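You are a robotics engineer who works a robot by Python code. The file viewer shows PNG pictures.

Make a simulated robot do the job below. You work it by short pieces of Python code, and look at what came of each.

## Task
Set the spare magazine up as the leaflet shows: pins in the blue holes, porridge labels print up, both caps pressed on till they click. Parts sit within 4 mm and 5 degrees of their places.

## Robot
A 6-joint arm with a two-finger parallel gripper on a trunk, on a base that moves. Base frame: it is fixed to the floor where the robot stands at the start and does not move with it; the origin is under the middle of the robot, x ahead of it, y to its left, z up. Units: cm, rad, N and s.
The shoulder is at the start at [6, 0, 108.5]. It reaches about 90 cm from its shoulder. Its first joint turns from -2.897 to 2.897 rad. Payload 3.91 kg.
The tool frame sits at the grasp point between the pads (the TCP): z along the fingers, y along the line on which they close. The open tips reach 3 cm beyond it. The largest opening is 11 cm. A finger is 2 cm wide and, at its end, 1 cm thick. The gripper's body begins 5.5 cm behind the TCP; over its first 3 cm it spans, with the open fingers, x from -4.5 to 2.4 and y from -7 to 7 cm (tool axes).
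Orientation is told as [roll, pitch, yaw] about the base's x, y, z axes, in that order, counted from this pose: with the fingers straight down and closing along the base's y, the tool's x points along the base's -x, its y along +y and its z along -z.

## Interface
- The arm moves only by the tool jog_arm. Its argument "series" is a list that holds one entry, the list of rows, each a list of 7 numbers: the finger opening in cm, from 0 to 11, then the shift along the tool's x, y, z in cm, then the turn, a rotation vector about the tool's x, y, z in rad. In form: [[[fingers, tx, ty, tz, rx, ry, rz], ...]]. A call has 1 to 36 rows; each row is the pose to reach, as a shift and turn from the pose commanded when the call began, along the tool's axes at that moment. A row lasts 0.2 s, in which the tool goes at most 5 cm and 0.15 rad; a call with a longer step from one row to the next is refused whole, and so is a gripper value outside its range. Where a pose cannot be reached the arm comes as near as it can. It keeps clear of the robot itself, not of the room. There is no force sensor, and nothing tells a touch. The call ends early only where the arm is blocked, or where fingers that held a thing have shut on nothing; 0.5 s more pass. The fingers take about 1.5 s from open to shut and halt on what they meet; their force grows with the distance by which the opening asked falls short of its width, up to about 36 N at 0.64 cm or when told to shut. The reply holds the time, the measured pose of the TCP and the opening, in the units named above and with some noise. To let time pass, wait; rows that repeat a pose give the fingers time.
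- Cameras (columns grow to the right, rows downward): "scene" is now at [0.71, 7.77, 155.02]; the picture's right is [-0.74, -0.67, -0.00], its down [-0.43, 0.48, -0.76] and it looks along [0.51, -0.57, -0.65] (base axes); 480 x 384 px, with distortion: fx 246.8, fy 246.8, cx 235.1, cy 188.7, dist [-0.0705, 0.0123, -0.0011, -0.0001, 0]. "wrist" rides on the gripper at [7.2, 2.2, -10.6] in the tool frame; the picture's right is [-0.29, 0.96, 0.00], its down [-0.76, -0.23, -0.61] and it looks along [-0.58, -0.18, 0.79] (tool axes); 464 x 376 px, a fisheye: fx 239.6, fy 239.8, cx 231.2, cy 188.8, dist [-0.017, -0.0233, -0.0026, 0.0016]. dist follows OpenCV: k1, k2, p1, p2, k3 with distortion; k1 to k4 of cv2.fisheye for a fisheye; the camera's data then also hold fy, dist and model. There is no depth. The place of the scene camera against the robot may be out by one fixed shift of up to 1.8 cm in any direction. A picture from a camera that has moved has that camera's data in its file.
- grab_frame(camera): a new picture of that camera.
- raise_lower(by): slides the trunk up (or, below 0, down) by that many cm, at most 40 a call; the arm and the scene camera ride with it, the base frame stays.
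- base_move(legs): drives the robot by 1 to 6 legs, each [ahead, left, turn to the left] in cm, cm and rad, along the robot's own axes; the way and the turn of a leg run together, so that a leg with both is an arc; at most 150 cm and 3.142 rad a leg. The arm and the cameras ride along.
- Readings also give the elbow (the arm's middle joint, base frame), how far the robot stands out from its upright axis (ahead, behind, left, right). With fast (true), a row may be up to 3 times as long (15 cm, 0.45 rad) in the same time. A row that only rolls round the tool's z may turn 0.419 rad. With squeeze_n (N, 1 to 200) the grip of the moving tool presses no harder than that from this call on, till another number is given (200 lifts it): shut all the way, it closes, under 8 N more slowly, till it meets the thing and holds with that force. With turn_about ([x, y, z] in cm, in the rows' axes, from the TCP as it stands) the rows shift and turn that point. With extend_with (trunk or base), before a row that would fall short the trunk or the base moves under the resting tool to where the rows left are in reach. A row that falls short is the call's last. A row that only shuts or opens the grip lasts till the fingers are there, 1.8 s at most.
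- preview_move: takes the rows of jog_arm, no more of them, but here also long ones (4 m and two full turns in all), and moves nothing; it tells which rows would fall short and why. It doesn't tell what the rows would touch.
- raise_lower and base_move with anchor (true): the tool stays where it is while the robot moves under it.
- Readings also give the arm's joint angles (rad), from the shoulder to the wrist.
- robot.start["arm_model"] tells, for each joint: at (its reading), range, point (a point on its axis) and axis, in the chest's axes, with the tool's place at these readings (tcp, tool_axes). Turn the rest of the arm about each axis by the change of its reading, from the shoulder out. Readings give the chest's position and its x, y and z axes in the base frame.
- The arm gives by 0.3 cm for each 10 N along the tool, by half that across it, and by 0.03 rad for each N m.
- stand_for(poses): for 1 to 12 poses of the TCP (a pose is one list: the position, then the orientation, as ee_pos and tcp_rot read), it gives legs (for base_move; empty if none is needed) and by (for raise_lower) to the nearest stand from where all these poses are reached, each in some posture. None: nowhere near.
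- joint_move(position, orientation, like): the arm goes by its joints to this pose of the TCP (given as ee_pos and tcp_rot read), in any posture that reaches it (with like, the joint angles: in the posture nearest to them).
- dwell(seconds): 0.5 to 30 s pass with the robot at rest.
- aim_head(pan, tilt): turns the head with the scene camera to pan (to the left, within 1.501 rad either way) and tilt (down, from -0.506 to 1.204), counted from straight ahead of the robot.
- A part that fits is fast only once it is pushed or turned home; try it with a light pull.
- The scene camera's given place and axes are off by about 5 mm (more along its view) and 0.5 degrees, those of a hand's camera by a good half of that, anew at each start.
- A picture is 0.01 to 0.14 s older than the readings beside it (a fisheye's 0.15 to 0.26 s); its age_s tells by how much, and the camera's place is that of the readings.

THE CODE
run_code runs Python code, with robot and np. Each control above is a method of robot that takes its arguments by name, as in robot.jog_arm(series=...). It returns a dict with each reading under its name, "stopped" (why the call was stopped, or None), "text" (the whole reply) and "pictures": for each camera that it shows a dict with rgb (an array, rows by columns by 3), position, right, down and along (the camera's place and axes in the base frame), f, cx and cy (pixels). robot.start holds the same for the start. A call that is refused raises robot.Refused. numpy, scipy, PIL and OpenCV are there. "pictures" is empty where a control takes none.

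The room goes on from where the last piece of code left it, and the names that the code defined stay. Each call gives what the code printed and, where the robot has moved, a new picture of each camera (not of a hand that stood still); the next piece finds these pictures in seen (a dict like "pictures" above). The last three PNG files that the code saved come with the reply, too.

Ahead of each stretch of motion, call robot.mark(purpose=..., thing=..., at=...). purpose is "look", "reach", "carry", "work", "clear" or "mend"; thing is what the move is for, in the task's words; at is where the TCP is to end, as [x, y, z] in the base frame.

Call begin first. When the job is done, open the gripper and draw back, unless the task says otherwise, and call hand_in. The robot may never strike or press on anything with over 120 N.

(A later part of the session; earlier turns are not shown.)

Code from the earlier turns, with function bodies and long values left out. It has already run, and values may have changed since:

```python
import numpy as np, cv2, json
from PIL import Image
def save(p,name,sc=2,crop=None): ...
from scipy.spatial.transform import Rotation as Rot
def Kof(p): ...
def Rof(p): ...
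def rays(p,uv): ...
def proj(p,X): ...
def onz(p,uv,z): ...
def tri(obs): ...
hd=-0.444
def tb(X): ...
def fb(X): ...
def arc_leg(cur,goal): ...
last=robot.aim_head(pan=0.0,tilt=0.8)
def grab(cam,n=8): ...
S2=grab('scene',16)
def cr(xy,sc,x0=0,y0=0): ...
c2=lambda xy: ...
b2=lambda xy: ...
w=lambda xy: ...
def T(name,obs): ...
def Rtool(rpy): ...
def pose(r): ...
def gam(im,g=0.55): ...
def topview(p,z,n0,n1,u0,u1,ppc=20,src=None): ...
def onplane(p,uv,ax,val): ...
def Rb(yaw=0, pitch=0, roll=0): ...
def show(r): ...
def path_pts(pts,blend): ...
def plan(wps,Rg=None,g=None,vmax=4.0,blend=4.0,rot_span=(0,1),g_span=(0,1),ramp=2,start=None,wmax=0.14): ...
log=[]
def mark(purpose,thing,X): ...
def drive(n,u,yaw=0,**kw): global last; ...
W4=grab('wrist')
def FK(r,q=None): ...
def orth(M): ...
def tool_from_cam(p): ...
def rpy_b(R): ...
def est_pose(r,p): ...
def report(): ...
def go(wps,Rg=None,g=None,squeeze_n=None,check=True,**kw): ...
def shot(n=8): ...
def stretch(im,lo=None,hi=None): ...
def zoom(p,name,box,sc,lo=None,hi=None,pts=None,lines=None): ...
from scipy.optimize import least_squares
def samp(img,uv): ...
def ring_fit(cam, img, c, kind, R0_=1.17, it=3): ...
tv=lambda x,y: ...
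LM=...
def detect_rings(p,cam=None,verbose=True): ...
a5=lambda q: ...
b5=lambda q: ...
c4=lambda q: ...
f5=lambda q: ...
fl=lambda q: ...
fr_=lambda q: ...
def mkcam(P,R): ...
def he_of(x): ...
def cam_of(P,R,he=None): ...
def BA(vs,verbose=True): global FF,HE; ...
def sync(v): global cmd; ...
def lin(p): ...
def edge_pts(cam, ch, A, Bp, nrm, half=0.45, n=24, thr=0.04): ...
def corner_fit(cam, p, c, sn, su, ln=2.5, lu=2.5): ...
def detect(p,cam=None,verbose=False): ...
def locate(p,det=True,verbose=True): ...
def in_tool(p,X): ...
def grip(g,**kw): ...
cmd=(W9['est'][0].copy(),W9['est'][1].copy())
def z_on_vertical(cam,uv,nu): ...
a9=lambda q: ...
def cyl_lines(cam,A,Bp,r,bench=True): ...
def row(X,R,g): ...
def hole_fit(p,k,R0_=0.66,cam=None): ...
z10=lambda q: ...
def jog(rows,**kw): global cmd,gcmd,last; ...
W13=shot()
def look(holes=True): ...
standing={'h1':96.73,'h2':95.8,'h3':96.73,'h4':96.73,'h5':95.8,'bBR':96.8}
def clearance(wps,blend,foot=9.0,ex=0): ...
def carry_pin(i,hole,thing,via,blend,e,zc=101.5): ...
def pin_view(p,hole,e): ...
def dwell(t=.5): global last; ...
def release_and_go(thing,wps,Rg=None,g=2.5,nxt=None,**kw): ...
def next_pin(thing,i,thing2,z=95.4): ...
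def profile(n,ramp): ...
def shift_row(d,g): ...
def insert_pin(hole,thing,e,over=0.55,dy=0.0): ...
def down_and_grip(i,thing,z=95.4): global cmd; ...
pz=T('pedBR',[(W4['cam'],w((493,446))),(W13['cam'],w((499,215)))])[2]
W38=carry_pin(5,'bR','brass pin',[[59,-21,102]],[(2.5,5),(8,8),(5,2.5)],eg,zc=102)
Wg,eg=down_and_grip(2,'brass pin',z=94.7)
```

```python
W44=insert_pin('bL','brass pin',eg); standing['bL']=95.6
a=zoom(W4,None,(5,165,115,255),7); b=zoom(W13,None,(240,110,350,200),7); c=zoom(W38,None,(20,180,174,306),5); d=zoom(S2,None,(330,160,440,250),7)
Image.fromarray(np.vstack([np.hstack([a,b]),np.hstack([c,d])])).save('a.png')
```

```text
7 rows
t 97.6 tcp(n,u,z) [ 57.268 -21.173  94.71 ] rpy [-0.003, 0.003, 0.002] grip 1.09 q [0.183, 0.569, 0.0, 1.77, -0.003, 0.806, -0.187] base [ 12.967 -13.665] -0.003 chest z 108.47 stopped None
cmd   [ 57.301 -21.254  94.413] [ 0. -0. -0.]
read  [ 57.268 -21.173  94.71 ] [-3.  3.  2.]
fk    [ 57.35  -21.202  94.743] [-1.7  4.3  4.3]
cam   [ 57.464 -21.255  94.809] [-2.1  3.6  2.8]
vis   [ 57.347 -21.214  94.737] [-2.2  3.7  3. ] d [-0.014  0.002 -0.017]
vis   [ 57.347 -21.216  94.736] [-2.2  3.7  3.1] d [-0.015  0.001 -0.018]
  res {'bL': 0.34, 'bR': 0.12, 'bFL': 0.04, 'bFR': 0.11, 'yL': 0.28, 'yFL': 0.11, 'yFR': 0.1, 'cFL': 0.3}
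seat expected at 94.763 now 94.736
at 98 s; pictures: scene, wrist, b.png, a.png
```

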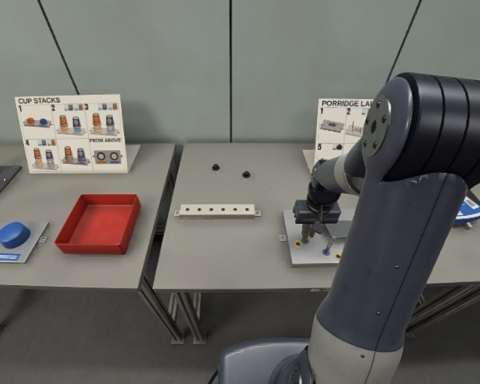

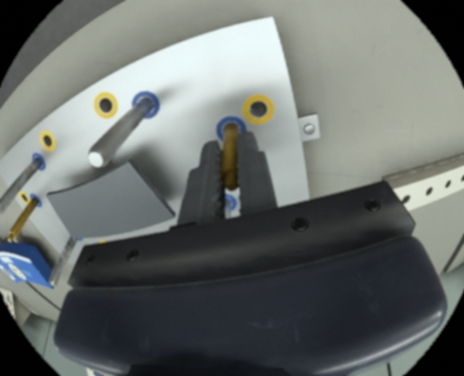

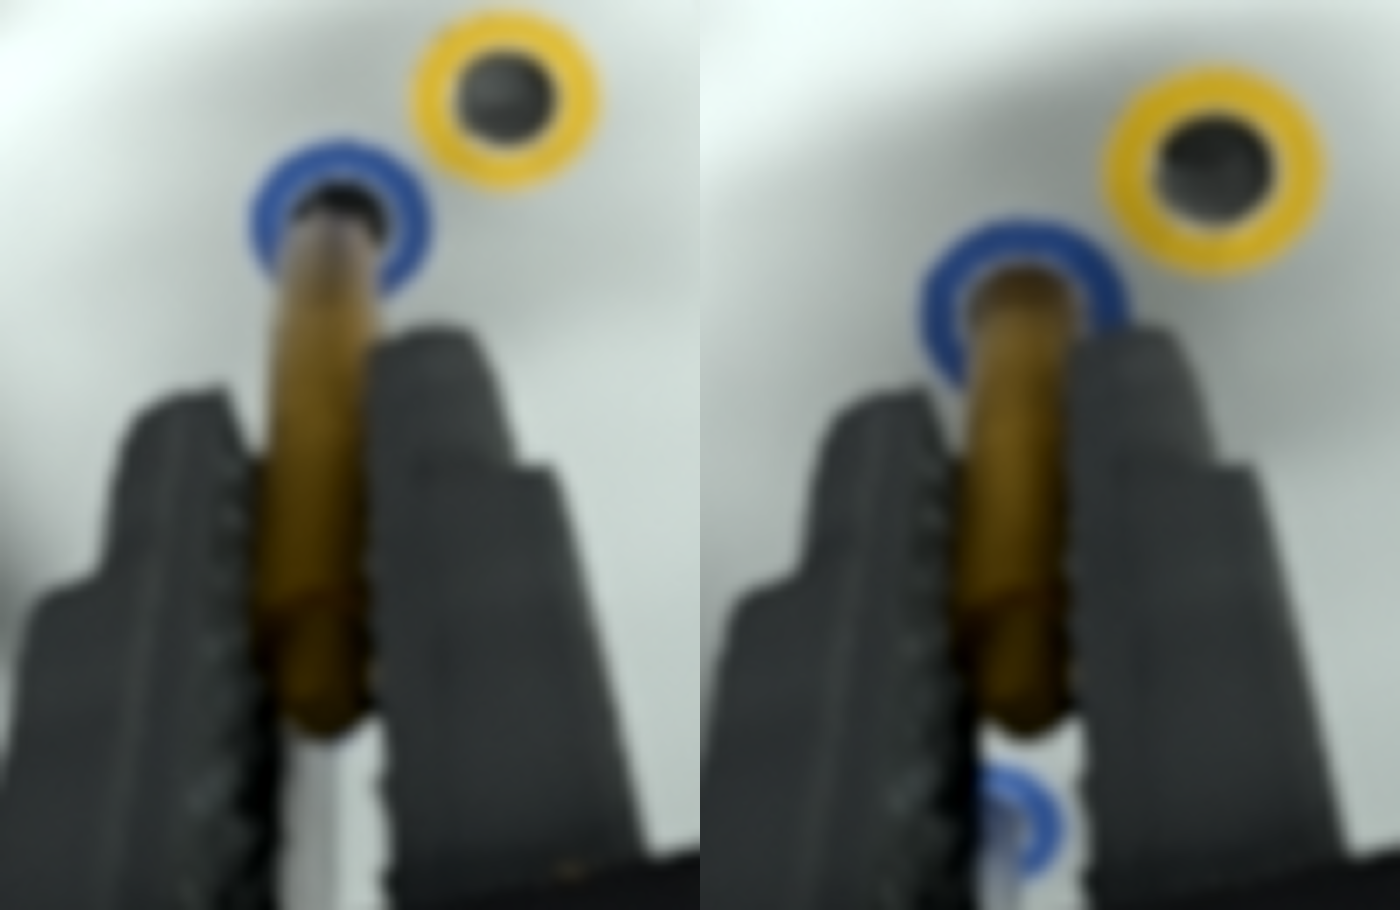

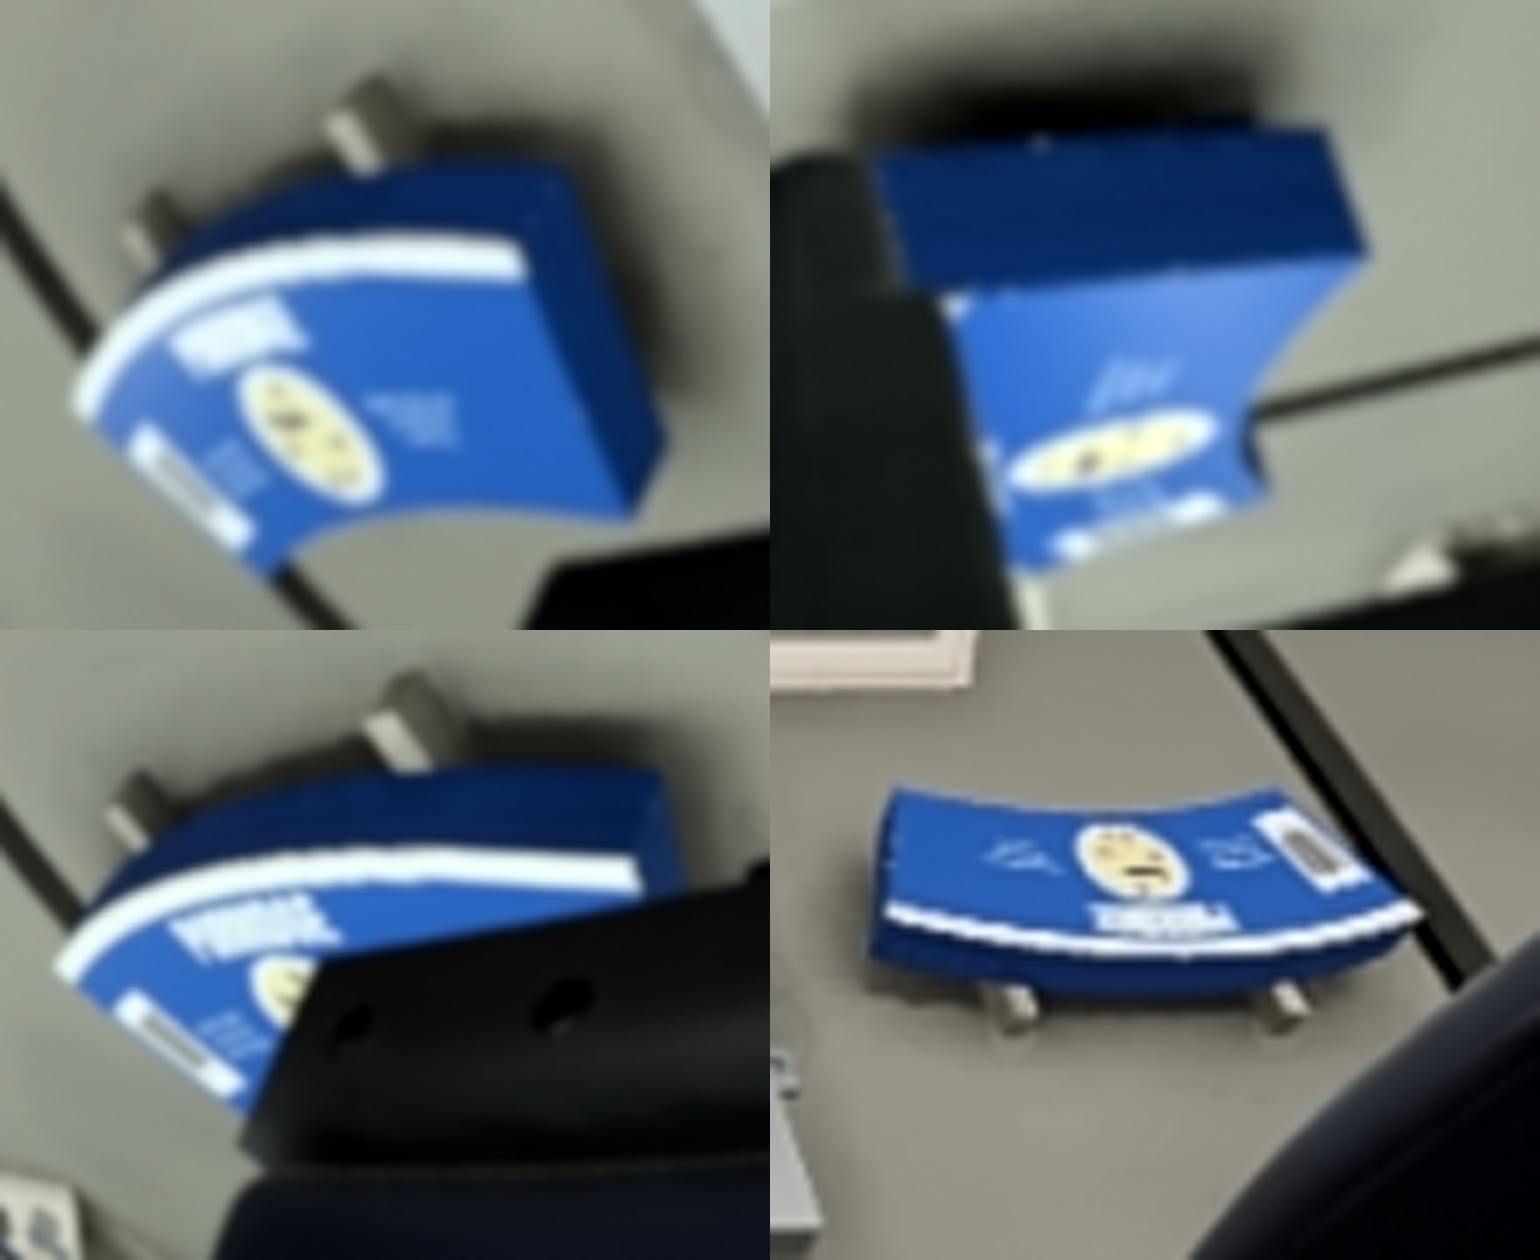

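```python
def scene_fit(S,obs):
    L=fb([LM[k] if isinstance(k,str) else k for k,uv in obs]); uv=np.array([u for k,u in obs])
    def ap(d):
        R=Rot.from_rotvec(d[3:]).as_matrix()@orth(Rof(S)); return dict(S,position=S['position']+d[:3],right=R[:,0],down=R[:,1],along=R[:,2])
    f=least_squares(lambda d:np.r_[(proj(ap(d),L)-uv).ravel()/.2,d[:3]/1.2,d[3:]/.006],np.zeros(6),x_scale=[1]*3+[.01]*3)
    print(tb(f.x[:3]),f.x[3:],np.abs(f.fun[:-6]*.2).max()); return ap(f.x)
S2c=scene_fit(S2,[('bFL',c2((289,398))),('bFR',c2((575,396))),('bBL',c2((227,235))),('bBR',c2((589,234))),('bL',c2((180,332))),('bR',c2((661,330))),('yL',c2((134,350))),('yR',c2((711,347))),('yFL',c2((353,420))),('yFR',c2((518,419))),('yBL',c2((290,196))),('yBR',c2((514,196))),('h6',b2((650,411))),('h5',b2((559,412))),('h1',b2((201,410))),('t1',b2((145,281))),('t6',b2((626,286)))])
A4=lambda q:cr(q,7,5,165); A13=lambda q:cr(np.array(q)-[770,0],7,240,110); A38=lambda q:cr(np.array(q)-[0,630],5,20,180); AS=lambda q:cr(np.array(q)-[770,630],7,330,160)
# stack: m=(n,u of mid-width point, yaw of the bulge direction, r_mid, width, half angle, z top, z bottom)
def stack_pt(m,sr,sa,top):
    r=m[3]+np.array(sr)*m[4]/2; a=m[2]+np.array(sa)*m[5]; c=m[:2]-m[3]*np.array([np.cos(m[2]),np.sin(m[2])])
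    r,a=np.broadcast_arrays(r,a)
    return np.stack([c[0]+r*np.cos(a),c[1]+r*np.sin(a),0*a+(m[6] if top else m[7])],-1)
SO=[(W4['cam'],A4((521,243)),1,-1,1),(W4['cam'],A4((566,168)),1,-1,0),(W4['cam'],A4((634,521)),-1,-1,1),(W4['cam'],A4((670,440)),-1,-1,0),(W4['cam'],A4((72,412)),1,1,1),(W4['cam'],A4((266,582)),-1,1,1),
    (W13['cam'],A13((1328,126)),-1,-1,0),(W13['cam'],A13((1374,255)),-1,-1,1),(W13['cam'],A13((1275,498)),-1,1,1),
    (W38['cam'],A38((636,860)),1,-1,1),(W38['cam'],A38((660,773)),1,-1,0),(W38['cam'],A38((53,968)),1,1,1),
    (S2c,AS((883,917)),1,-1,1),(S2c,AS((896,786)),-1,-1,1),(S2c,AS((1281,788)),-1,1,1),(S2c,AS((1426,914)),1,1,1),(S2c,AS((868,958)),1,-1,0)]
f=least_squares(lambda m:np.concatenate([proj(c,fb(stack_pt(m,*k)))[0]-uv for c,uv,*k in SO]),[68,-73,np.pi,33,10,.38,92,88.5])
MS=f.x; print(MS,f.fun.round(1))
tt=np.linspace(-1,1,41)
def stack_lines(cam,m,tops=(1,0),T_=None):
    out=[]
    for top in tops:
        X=np.vstack([stack_pt(m,1,tt,top),stack_pt(m,-tt,1,top),stack_pt(m,-1,-tt,top),stack_pt(m,tt,-1,top)]); out.append(proj(cam,fb(X) if T_ is None else T_(X)))
    return out
a=zoom(W4,None,(5,165,115,255),7,lines=stack_lines(W4['cam'],MS)); b=zoom(W13,None,(240,110,350,200),7,lines=stack_lines(W13['cam'],MS)); c=zoom(W38,None,(20,180,174,306),5,lines=stack_lines(W38['cam'],MS)); d=zoom(S2,None,(330,160,440,250),7,lines=stack_lines(S2c,MS))
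Image.fromarray(np.vstack([np.hstack([a,b]),np.hstack([c,d])])).save('a.png')
def gaps(m):
    c=m[:2]-m[3]*np.array([np.cos(m[2]),np.sin(m[2])]); g={}
    for k in ('bBL','bBR','bFL','bFR','bL','bR'):
        v=LM[k][:2]-c; r=np.linalg.norm(v); a=np.arctan2(v[1],v[0])-m[2]
        g[k]=(r-m[3]-m[4]/2 if 'B' in k else m[3]-m[4]/2-r if 'F' in k else r*np.sin(abs(a)-m[5]))-.6
    return g
def best_place(m):
    f=least_squares(lambda x:np.array(list(gaps(np.r_[x,m[3:]]).values())),[60,-34.15,0]); return f.x,f.fun
print(best_place(MS))
```

```text
[ 0.619 -0.691 -1.143] [-0.003  0.007 -0.007] 0.8451650332669374
[ 67.824 -73.385   3.147  34.228   9.668   0.371  90.811  87.933] [-0.7  0.2  0.2 -0.   0.   0.2  0.1  0.7 -0.  -0.5 -0.4 -0.1 -0.1 -0.1 -0.4 -0.4 -0.1 -0.4 -0.4 -0.1  0.8 -0.  -0.   0.3  0.4  0.1 -0.   0.2 -0.3
 -0.3  0.2 -0.3 -0.1 -0.4]
(array([ 59.845, -34.149,   0.001]), array([ 0.116,  0.114,  0.148,  0.145, -0.084, -0.084]))
at 98 s; pictures: a.png
```

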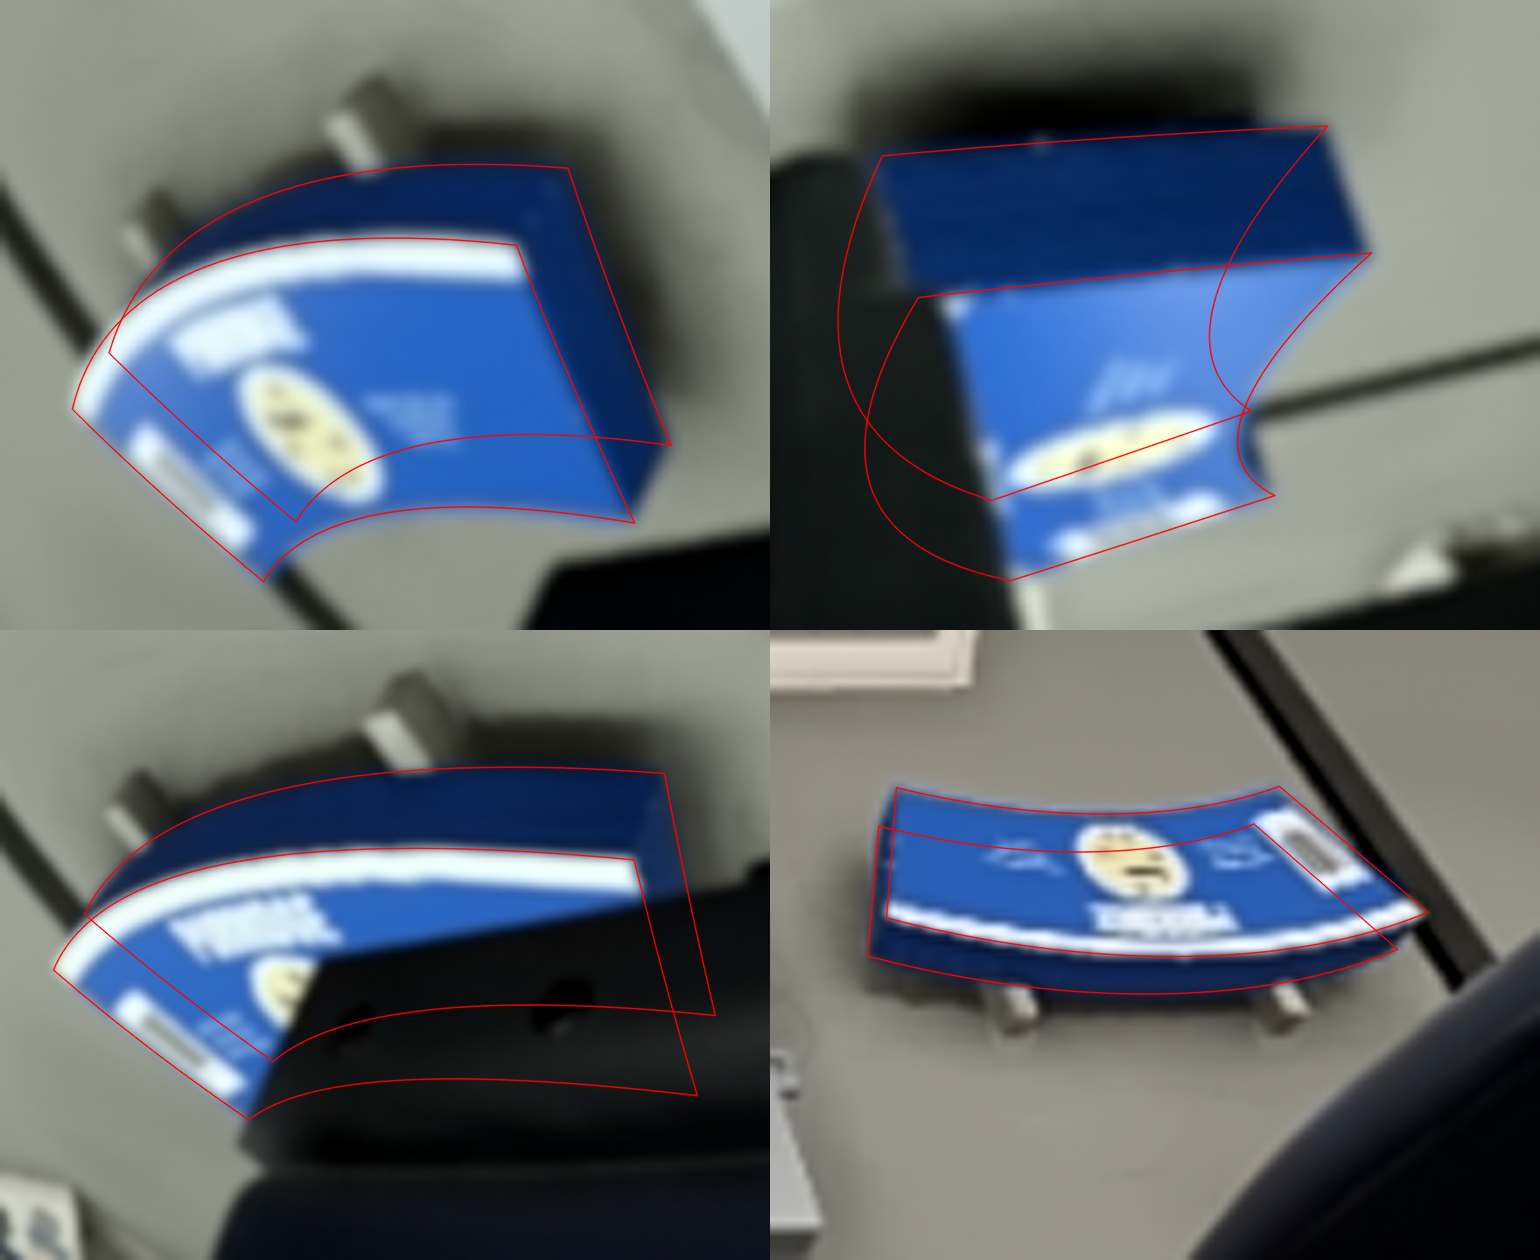

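```python
p0=tb(cmd[0])
release_and_go('brass pin',[[p0[0],p0[1],105]],vmax=3.5,ramp=1)
W45=look(False); locate(W45)
def drive(n,u,yaw=0):
    global last,cmd
    g=fb([n,u,0]); leg=arc_leg(last['robot x, y, heading'],[g[0],g[1],hd+yaw]); print(leg)
    C0_=np.array(last['chest axes']).T
    last=robot.base_move(legs=[leg]); show(last); log.append({k:v for k,v in last.items() if k!='pictures'})
    C1_=np.array(last['chest axes']).T; dy=np.arctan2(C1_[1,0],C1_[0,0])-np.arctan2(C0_[1,0],C0_[0,0])
    p=robot.grab_frame(camera='wrist')['pictures']['wrist']
    cmd=(est_pose(last,p)[0],Rot.from_rotvec([0,0,dy]).as_matrix()@cmd[1])
    if last['stopped']: raise Exception(last['text'])
# steady offset seen between aimed and reached orientation
cmd=(cmd[0],Rot.from_rotvec(fb([0.0005,0.0018,0.002])).as_matrix()@cmd[1])
mark('reach','porridge labels',[MS[0],MS[1],91.1])
drive(13,-40)
go([[67.0,-64.5,106]],Rb(-np.pi/2),g=11,vmax=3.5)
W46=look(False); locate(W46)
zoom(W46,'a.png',(0,0,464,300),3,lines=stack_lines(W46['cam'],MS)); save(W45,'b.png',3)
```

```text
t 98.4 tcp(n,u,z) [ 57.486 -21.236  94.87 ] rpy [-0.003, -0.004, 0.004] grip 2.53 q [0.183, 0.565, 0.0, 1.773, -0.002, 0.799, -0.187] base [ 12.976 -13.661] -0.003 chest z 108.46 stopped None
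6 rows
t 99.8 tcp(n,u,z) [ 57.414 -21.248 105.14 ] rpy [-0.005, -0.006, 0.002] grip 2.53 q [0.187, 0.37, 0.0, 1.669, -0.002, 1.096, -0.19] base [ 12.976 -13.661] -0.003 chest z 108.46 stopped None
cmd   [ 57.301 -21.254 105.   ] [ 0. -0. -0.]
read  [ 57.414 -21.248 105.14 ] [-5. -6.  2.]
fk    [ 57.379 -21.34  105.131] [-3.3 -5.4  2.2]
cam   [ 57.324 -21.29  104.956] [-4.  -7.8  4.4]
vis   [ 57.308 -21.282 104.985] [-3.5 -6.2  3. ] d [-0.054  0.037 -0.091]
vis   [ 57.308 -21.282 104.984] [-3.5 -6.2  3. ] d [-0.053  0.037 -0.091]
  res {'bBL': 0.27, 'bBR': 0.15, 'bL': 0.13, 'bR': 0.09, 'bFL': 0.11, 'bFR': 0.09, 'yL': 0.09, 'yFL': 0.08, 'yFR': 0.06, 'cFL': 0.2, 'cFR': 0.18, 'rFR': 0.09, 'rBR': 0.08}
[0.06339018231463225, -26.339383059295088, 0.0030000000000000027]
t 101.8 tcp(n,u,z) [ 57.376 -47.289 105.02 ] rpy [-0.002, -0.004, 0.004] grip 2.53 q [0.187, 0.372, 0.0, 1.669, -0.002, 1.096, -0.19] base [ 12.874 -40.031] -0.001 chest z 108.55 stopped None
15 rows
t 105.1 tcp(n,u,z) [ 67.157 -64.474 106.01 ] rpy [0.006, 0.0, -1.567] grip 10.81 q [0.471, 0.726, 0.0, 1.089, 0.003, 1.318, 1.096] base [ 12.87  -40.022] -0.001 chest z 108.43 stopped None
cmd   [ 67.  -64.5 106. ] [    0.      0.  -1570.8]
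read  [ 67.157 -64.474 106.01 ] [    6.     0. -1567.]
fk    [ 67.058 -64.506 106.072] [    7.9    -1.2 -1567.9]
cam   [ 67.134 -64.55  106.063] [    6.2     0.5 -1567.9]
vis   [ 66.949 -64.546 106.121] [    6.2    -0.2 -1567.3] d [-0.167  0.04   0.073]
vis   [ 66.948 -64.547 106.122] [    6.2    -0.2 -1567.3] d [-0.168  0.039  0.073]
  res {'yR': 0.32, 'cFR': 0.24}
at 105 s; pictures: scene, wrist, a.png, b.png
```

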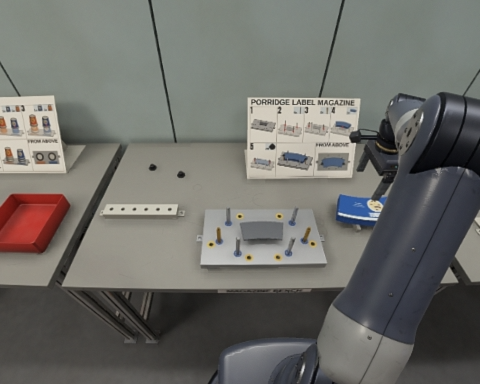

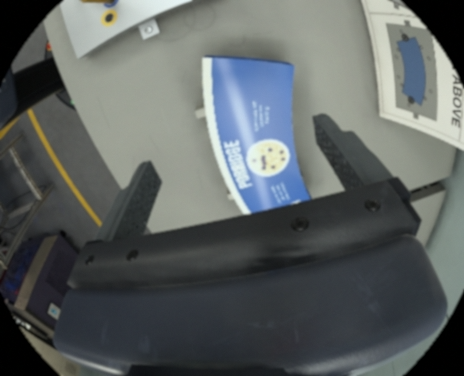

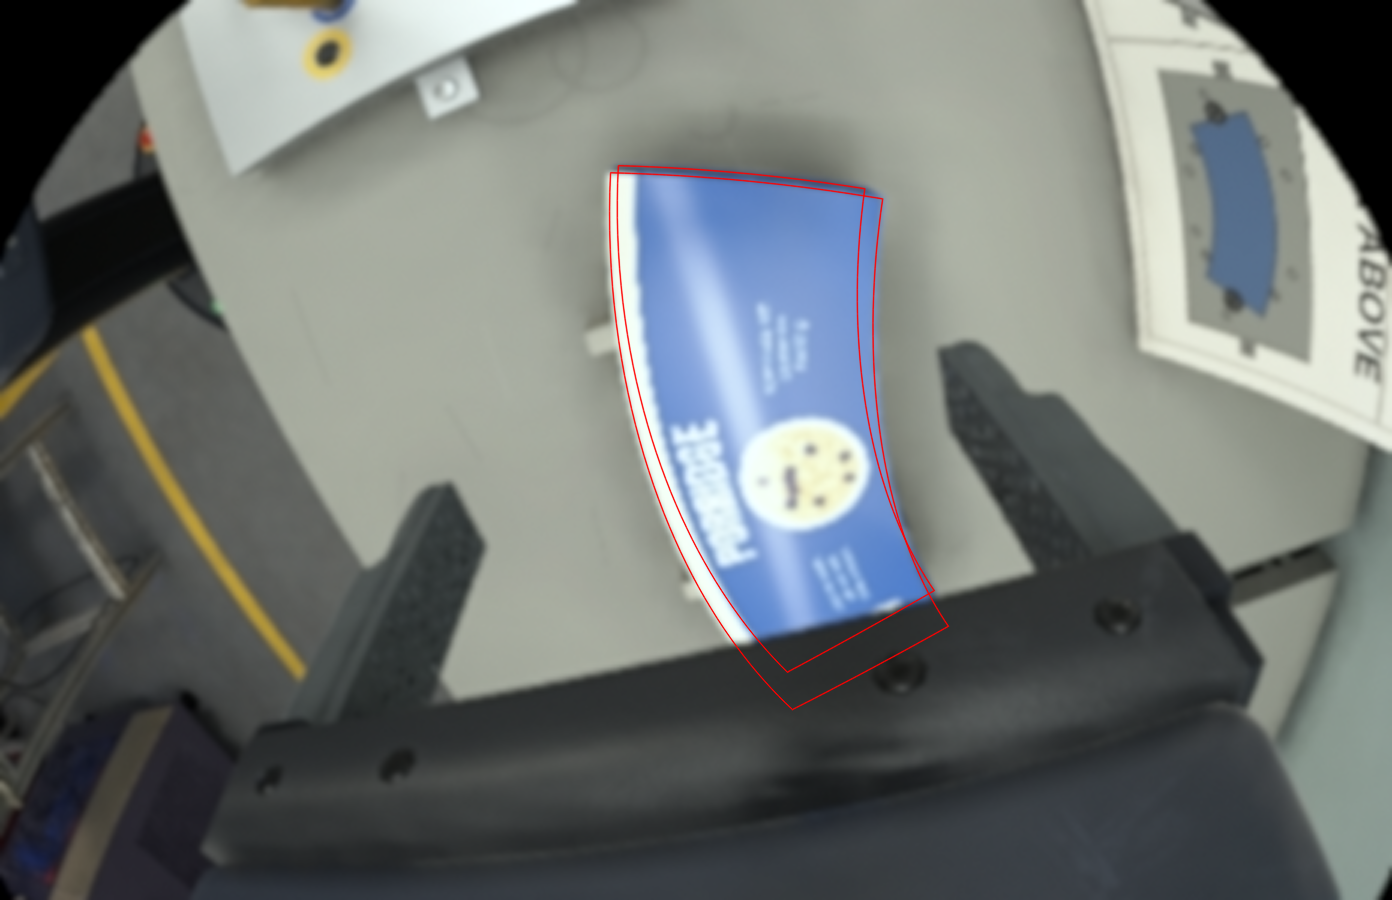

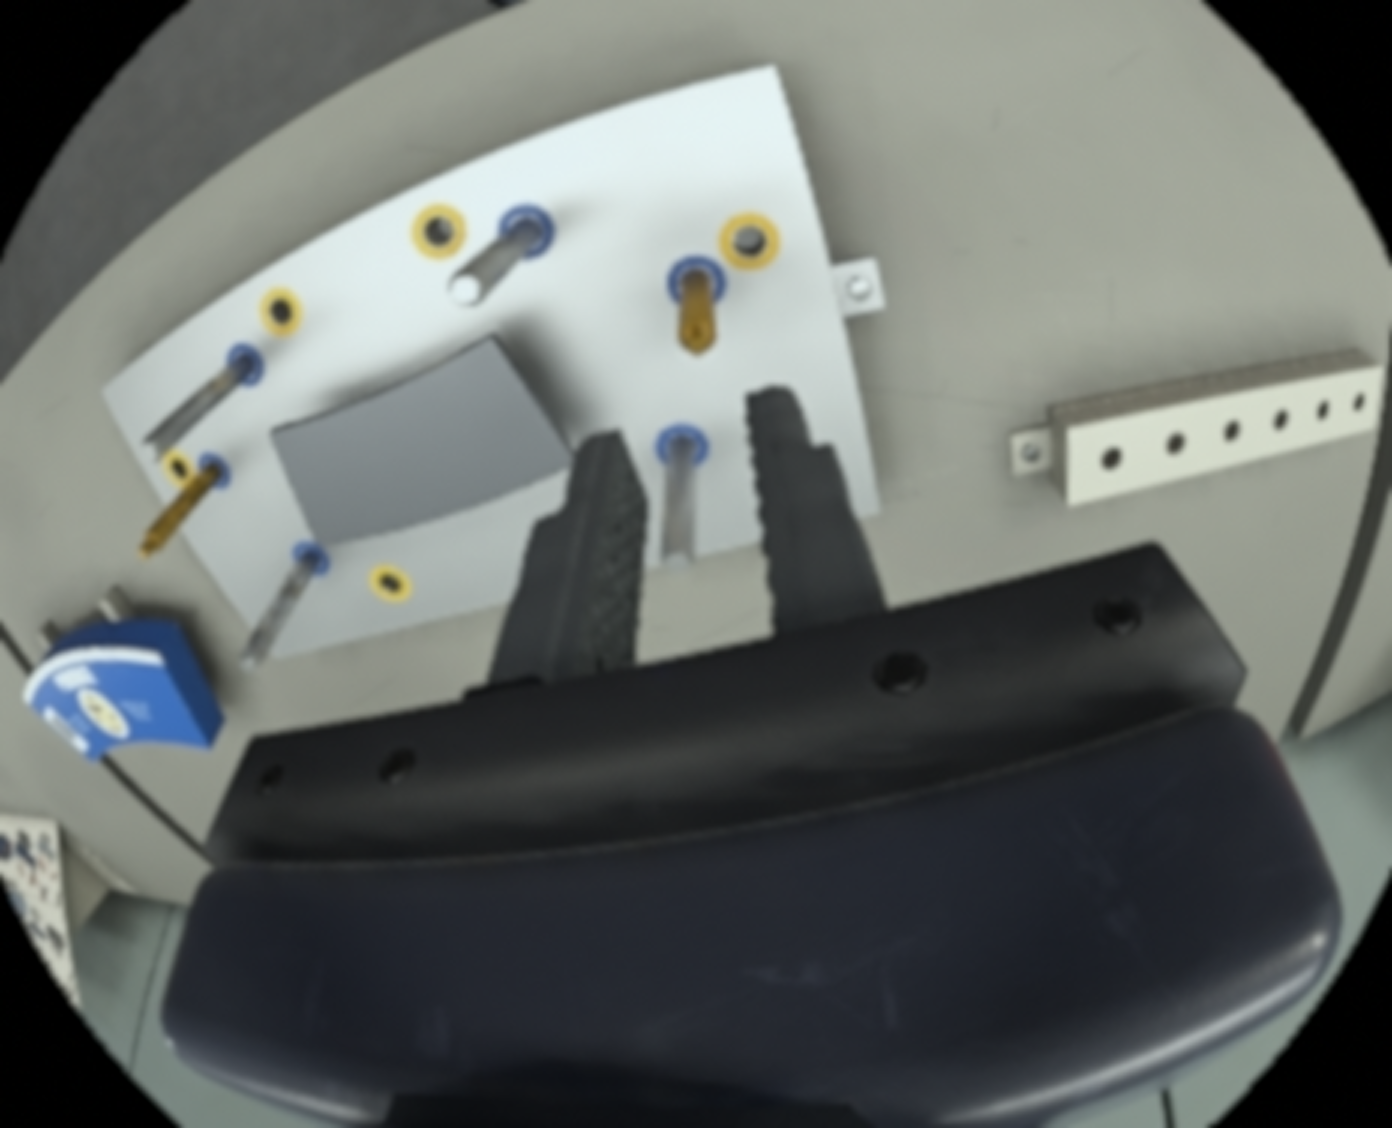

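```python
S46=grab('scene',16)
def stack_edges(p,cam,m,T_=fb,half=3.0,want=('out','in','e+','e-'),tops=(1,0)):
    # silhouette edge points: (sr,sa,top,uv,normal)
    H,W_=p['f32'].shape[:2]; L=lin(p); blue=L[...,2]-L[...,0]; br=L.mean(2); out=[]
    mask=np.zeros((H*4,W_*4),np.uint8); a=stack_lines(cam,m,T_=T_)
    q=lambda P:np.round((np.array(P)+.5)*4).astype(np.int32)
    for l in a: cv2.fillPoly(mask,[q(l)],1)
    for i in range(len(a[0])-1): cv2.fillPoly(mask,[q([a[0][i],a[0][i+1],a[1][i+1],a[1][i]])],1)
    for top in tops:
        for nm,(sr,sa) in {'out':(1,None),'in':(-1,None),'e+':(None,1),'e-':(None,-1)}.items():
            if nm not in want: continue
            for t in np.linspace(-.94,.94,48) if sa is None else np.linspace(-.85,.65,16):
                k=(sr,t) if sa is None else (t,sa); k2=(sr,t+.01) if sa is None else (t+.01,sa)
                uv,uv2=proj(cam,T_(np.array([stack_pt(m,*k,top),stack_pt(m,*k2,top)]))); d=(uv2-uv)/np.linalg.norm(uv2-uv); n=np.array([d[1],-d[0]])
                if not(5<uv[0]<W_-6 and 5<uv[1]<H-6): continue
                mm=lambda x:mask[int((x[1]+.5)*4),int((x[0]+.5)*4)]
                if mm(uv+.7*n) and mm(uv-.7*n): continue
                if mm(uv+.7*n): n=-n
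                ss=np.arange(-half,half+.01,.1); P_=uv+ss[:,None]*n
                vb=samp(blue,P_); vw=samp(br,P_)
                if vw[-1]<.07 or abs(vb[-1])>.09: continue
                v=vw if (nm=='out' and top) else vb
                if v[:12].max()-v[-1]<(.15 if (nm=='out' and top) else .07): continue
                g=-np.gradient(v); j=g.argmax()
                if 4<j<len(ss)-5: out.append((k[0],k[1],top,P_[j],n,nm))
    return out
SV=[(W4,W4['cam']),(W45,W45['cam']),(W46,W46['cam']),(W38,W38['cam']),(W13,W13['cam']),(S2,S2c)]
def dcam(cam,d):
    R=Rot.from_rotvec(d[3:]).as_matrix()@orth(Rof(cam)); return dict(cam,position=cam['position']+d[:3],right=R[:,0],down=R[:,1],along=R[:,2])
def edge_res(cam,m,E,T_=fb):
    X=np.array([stack_pt(m,e[0],e[1],e[2]) for e in E]); return ((proj(cam,T_(X))-np.array([e[3] for e in E]))*np.array([e[4] for e in E])).sum(1)
for it in range(2):
    EE=[stack_edges(p,c,MS) for p,c in SV]
    def res(x):
        D=x[8:].reshape(-1,6); return np.concatenate([edge_res(dcam(c,d),x[:8],E)/.4 for (p,c),E,d in zip(SV,EE,D)]+[(D/np.array([[.04]*3+[.001]*3]*5+[[.4]*3+[.003]*3])).ravel()])
    f=least_squares(res,np.r_[MS,np.zeros(36)],loss='soft_l1',x_scale='jac'); MS=f.x[:8]
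    print(MS,[len(E) for E in EE],np.median(abs(f.fun))*.4)
print(np.sqrt(np.diag(np.linalg.inv(f.jac.T@f.jac)))[:8]); print(f.x[8:].reshape(-1,6)); print(best_place(MS))
cam46=dcam(W46['cam'],f.x[8:].reshape(-1,6)[2])
zoom(W46,'a.png',(180,40,330,225),7,lines=stack_lines(cam46,MS,(1,)))
zoom(S46,'b.png',(240,92,368,184),11); 
Image.fromarray(np.rot90(zoom(W46,None,(365,0,464,150),9))).save('c.png')
```

```text
[ 67.872 -73.332   3.145  35.175   9.714   0.352  90.976  87.659] [103, 97, 101, 42, 30, 87] 0.14984457028783546
[ 67.864 -73.309   3.144  35.052   9.699   0.351  90.998  87.705] [104, 100, 100, 39, 29, 96] 0.16014860258202324
[0.037 0.086 0.002 0.311 0.03  0.003 0.062 0.055]
[[-0.015 -0.01   0.021 -0.     0.    -0.001]
 [-0.014  0.004 -0.007  0.     0.    -0.001]
 [ 0.011 -0.003 -0.013 -0.    -0.     0.   ]
 [-0.     0.013 -0.018  0.    -0.     0.   ]
 [ 0.016 -0.004  0.019 -0.001  0.     0.   ]
 [ 0.199  0.168 -0.077  0.003 -0.002 -0.001]]
(array([ 59.752, -34.149,   0.001]), array([0.164, 0.161, 0.069, 0.067, 0.265, 0.266]))
at 105 s; pictures: a.png, b.png, c.png
```

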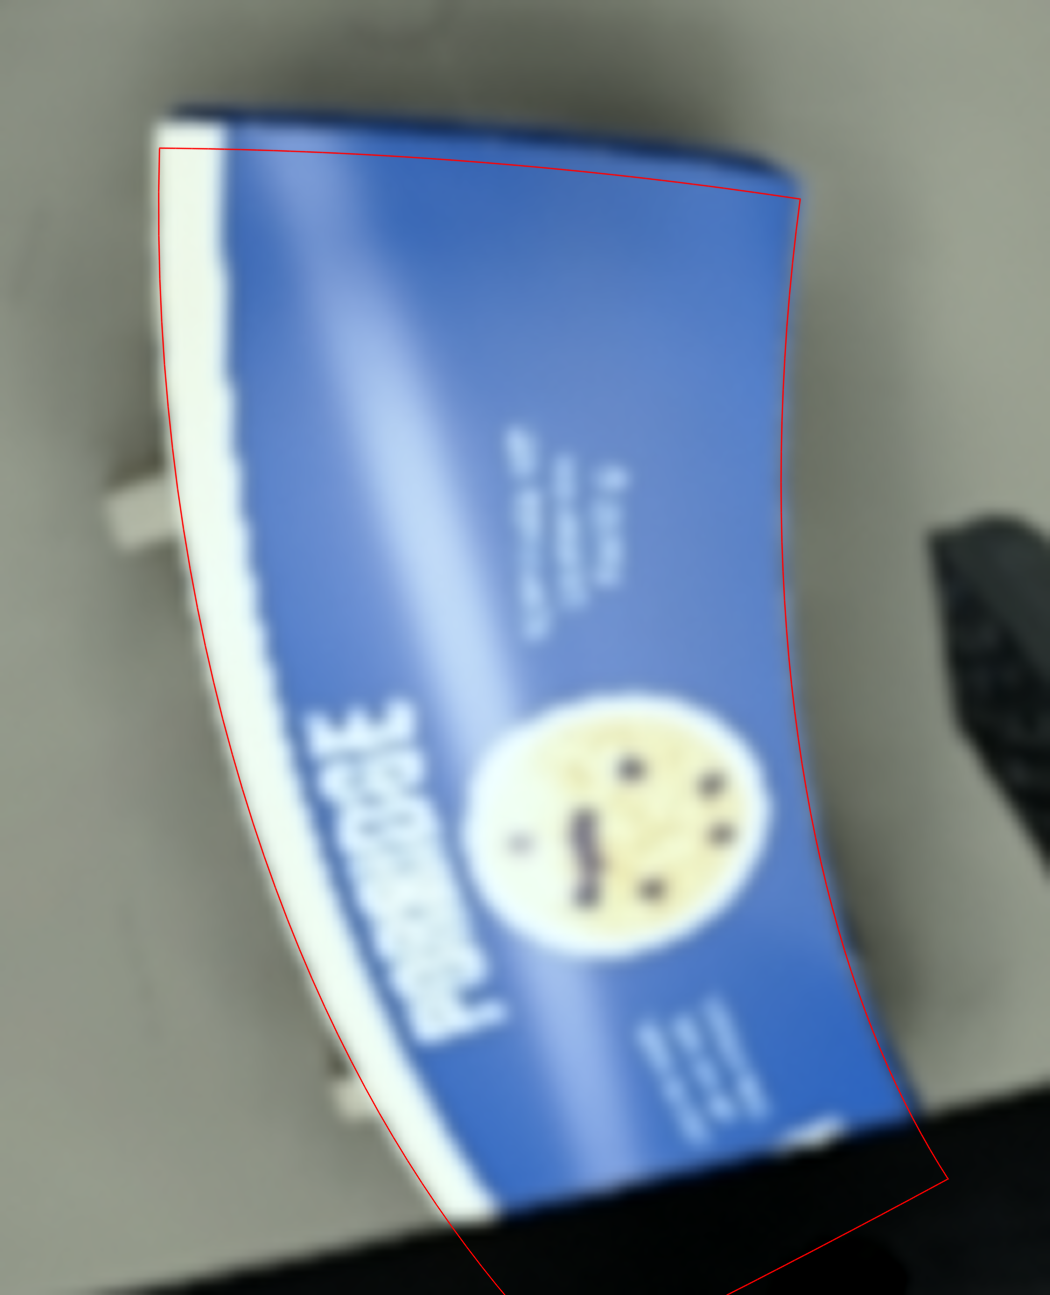

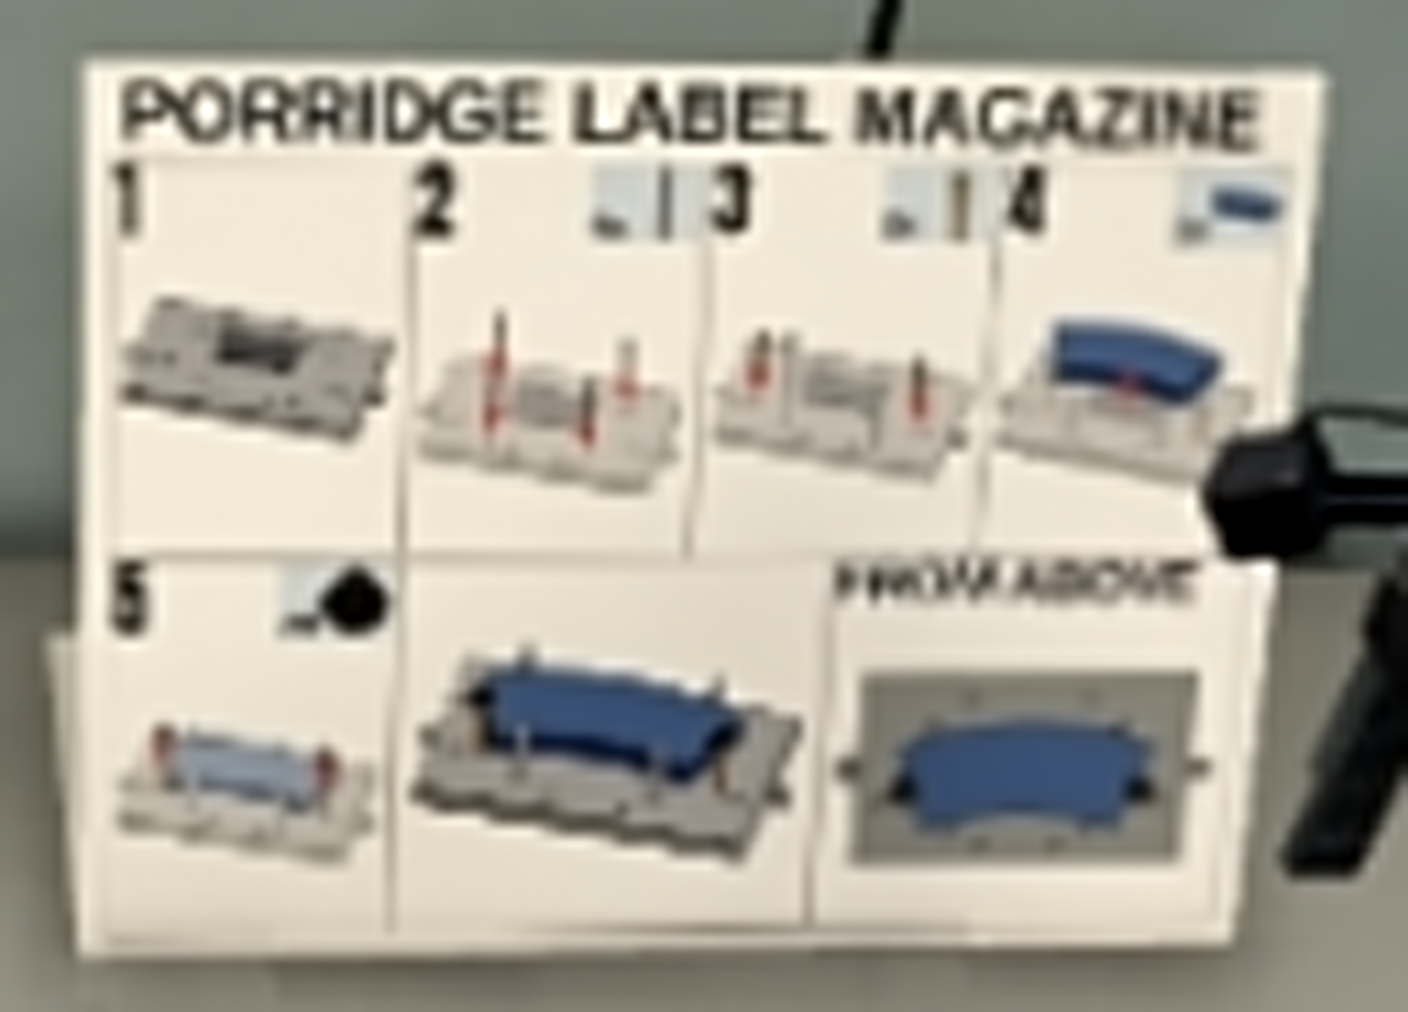

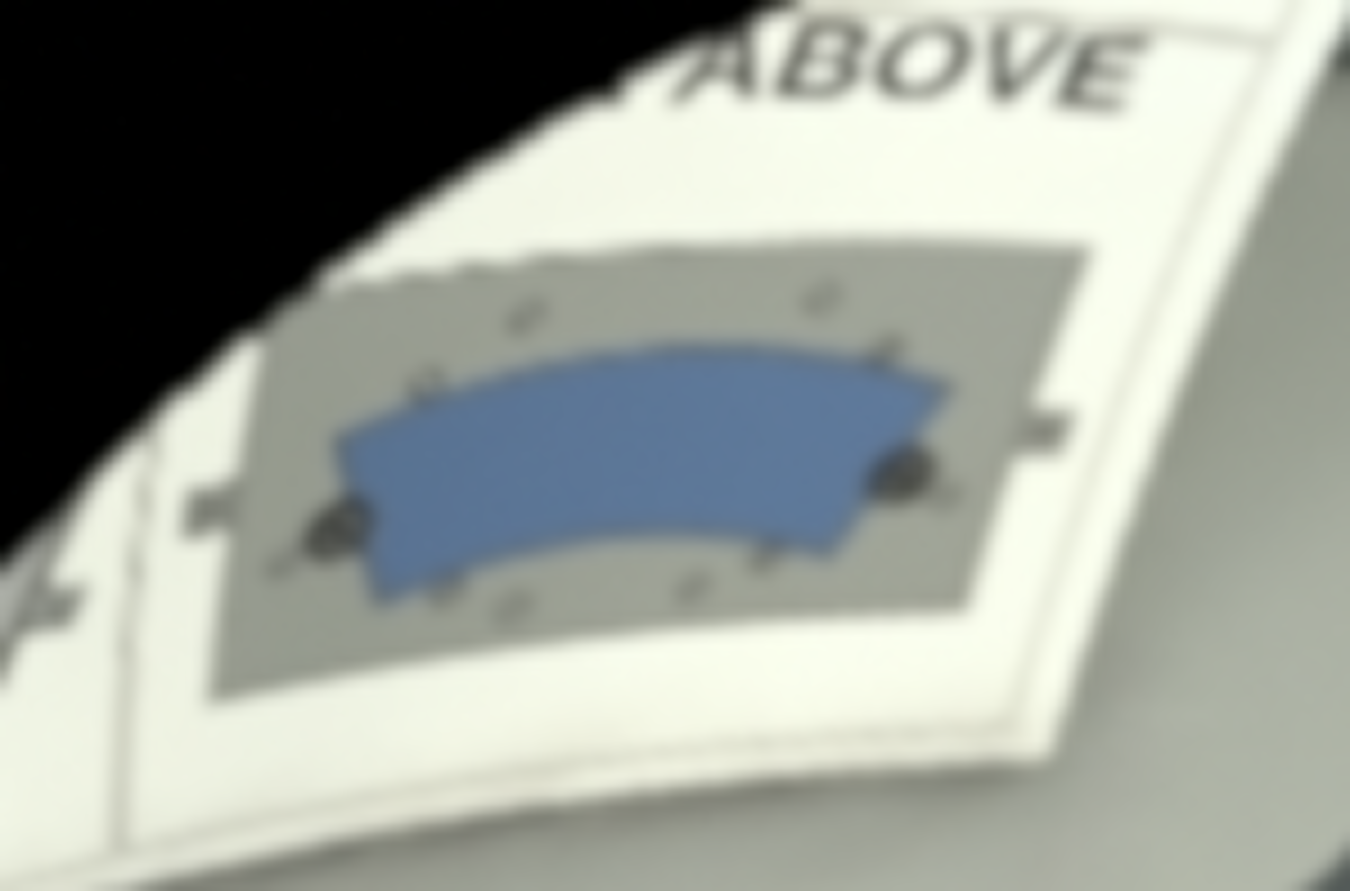

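```python
Z46=lambda q:cr(q,7,180,40)
def disc_fit(p,cam,c,r0,T_=fb,half=.5):
    ch=lin(p)[...,0]; c=np.array(c,float); an=np.linspace(0,2*np.pi,72,endpoint=False); rr=np.arange(r0-half,r0+half,.01)
    for it in range(3):
        X=c+np.stack([np.cos(an)[:,None]*rr,np.sin(an)[:,None]*rr,0*an[:,None]*rr],-1)
        uv=proj(cam,T_(X.reshape(-1,3))).reshape(len(an),len(rr),2); v=samp(ch,uv); j=np.gradient(v,axis=1).argmin(1)
        ok=(samp(lin(p)[...,2],uv[:,-1])>.15)&(v[:,0]-v[:,-1]>.15)&(j>3)&(j<len(rr)-4); pts=X[np.arange(len(an)),j][ok,:2]
        f=least_squares(lambda x:np.linalg.norm(pts-x[:2],axis=1)-x[2],[c[0],c[1],r0],loss='soft_l1',f_scale=.02); c[:2]=f.x[:2]
    return c,f.x[2],int(ok.sum()),np.sqrt(np.mean(f.fun**2))
c0=tb(onz(W46['cam'],Z46((617,826)),90.9))[0]; LO=[]
for p,c in SV:
    if p is W38: continue
    r=disc_fit(p,c,c0,2.7); print(r); LO.append((c,proj(c,fb(r[0]))[0]))
logo=tb(T('logo',LO))
SO2=SO+[(W46['cam'],Z46((156,122)),1,-1,1),(W46['cam'],Z46((803,178)),-1,-1,1)]
for k in ((1,-1,1),(-1,-1,1),(1,1,1),(-1,1,1),(1,-1,0),(-1,-1,0)):
    ob=[(c,uv) for c,uv,*kk in SO2 if tuple(kk)==k]; T(str(k),ob)
    if k[2]: print('    ',[tb(onz(c,uv,logo[2]))[0][:2].round(2).tolist() for c,uv in ob])
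Image.fromarray(np.vstack([topview(dict(c,f32=p['f32']),logo[2],60,78,-90,-56,36) for p,c in (SV[2],SV[5])])).save('a.png')
```

```text
(array([ 69.205, -73.262,  90.9  ]), np.float64(2.6736514499109707), 72, np.float64(0.05337838187181746))
(array([ 69.242, -73.452,  90.9  ]), np.float64(2.708493497633736), 69, np.float64(0.07754827984237875))
(array([ 69.174, -73.255,  90.9  ]), np.float64(2.69715791236703), 72, np.float64(0.044774115756702704))
(array([ 69.192, -73.208,  90.9  ]), np.float64(2.7165627356983317), 72, np.float64(0.15895772665051533))
(array([ 69.153, -73.21 ,  90.9  ]), np.float64(2.6343773141769935), 67, np.float64(0.06980478435474204))
logo [ 69.179 -73.235  90.923] [array([-0.06, -0.02]), array([ 0.16, -0.19]), array([ 0.04, -0.05]), array([-0.04,  0.18]), array([ 0.07, -0.1 ])]
(1, -1, 1) [ 65.542 -59.121  90.842] [array([-0.45,  0.07]), array([ 0.24, -0.29]), array([0.14, 0.07]), array([ 0.5 , -0.81])]
     [[65.51, -58.91], [65.51, -59.11], [65.5, -59.03], [65.47, -59.19]]
(-1, -1, 1) [ 74.617 -62.652  90.862] [array([0.14, 0.45]), array([-0.15, -0.18]), array([-0.1 ,  0.04]), array([-0.39,  0.44])]
     [[74.45, -62.51], [74.61, -62.56], [74.58, -62.65], [74.66, -62.6]]
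(1, 1, 1) [ 65.693 -87.49   90.812] [array([ 0.  , -0.56]), array([0.04, 0.19]), array([ 0.08, -0.27])]
     [[65.77, -87.48], [65.55, -87.16], [65.47, -87.27]]
(-1, 1, 1) [ 74.731 -84.077  90.787] [array([-0.46, -0.12]), array([-0.07, -0.47]), array([-0.16, -0.28])]
     [[74.67, -83.6], [74.7, -83.93], [74.44, -83.93]]
(1, -1, 0) [ 65.586 -59.376  87.823] [array([ 0.04, -0.2 ]), array([ 0.16, -0.31]), array([ 0.12, -0.18])]
(-1, -1, 0) [ 74.569 -62.728  87.875] [array([0.03, 0.41]), array([-0.48, -0.29])]
at 105 s; pictures: a.png
```

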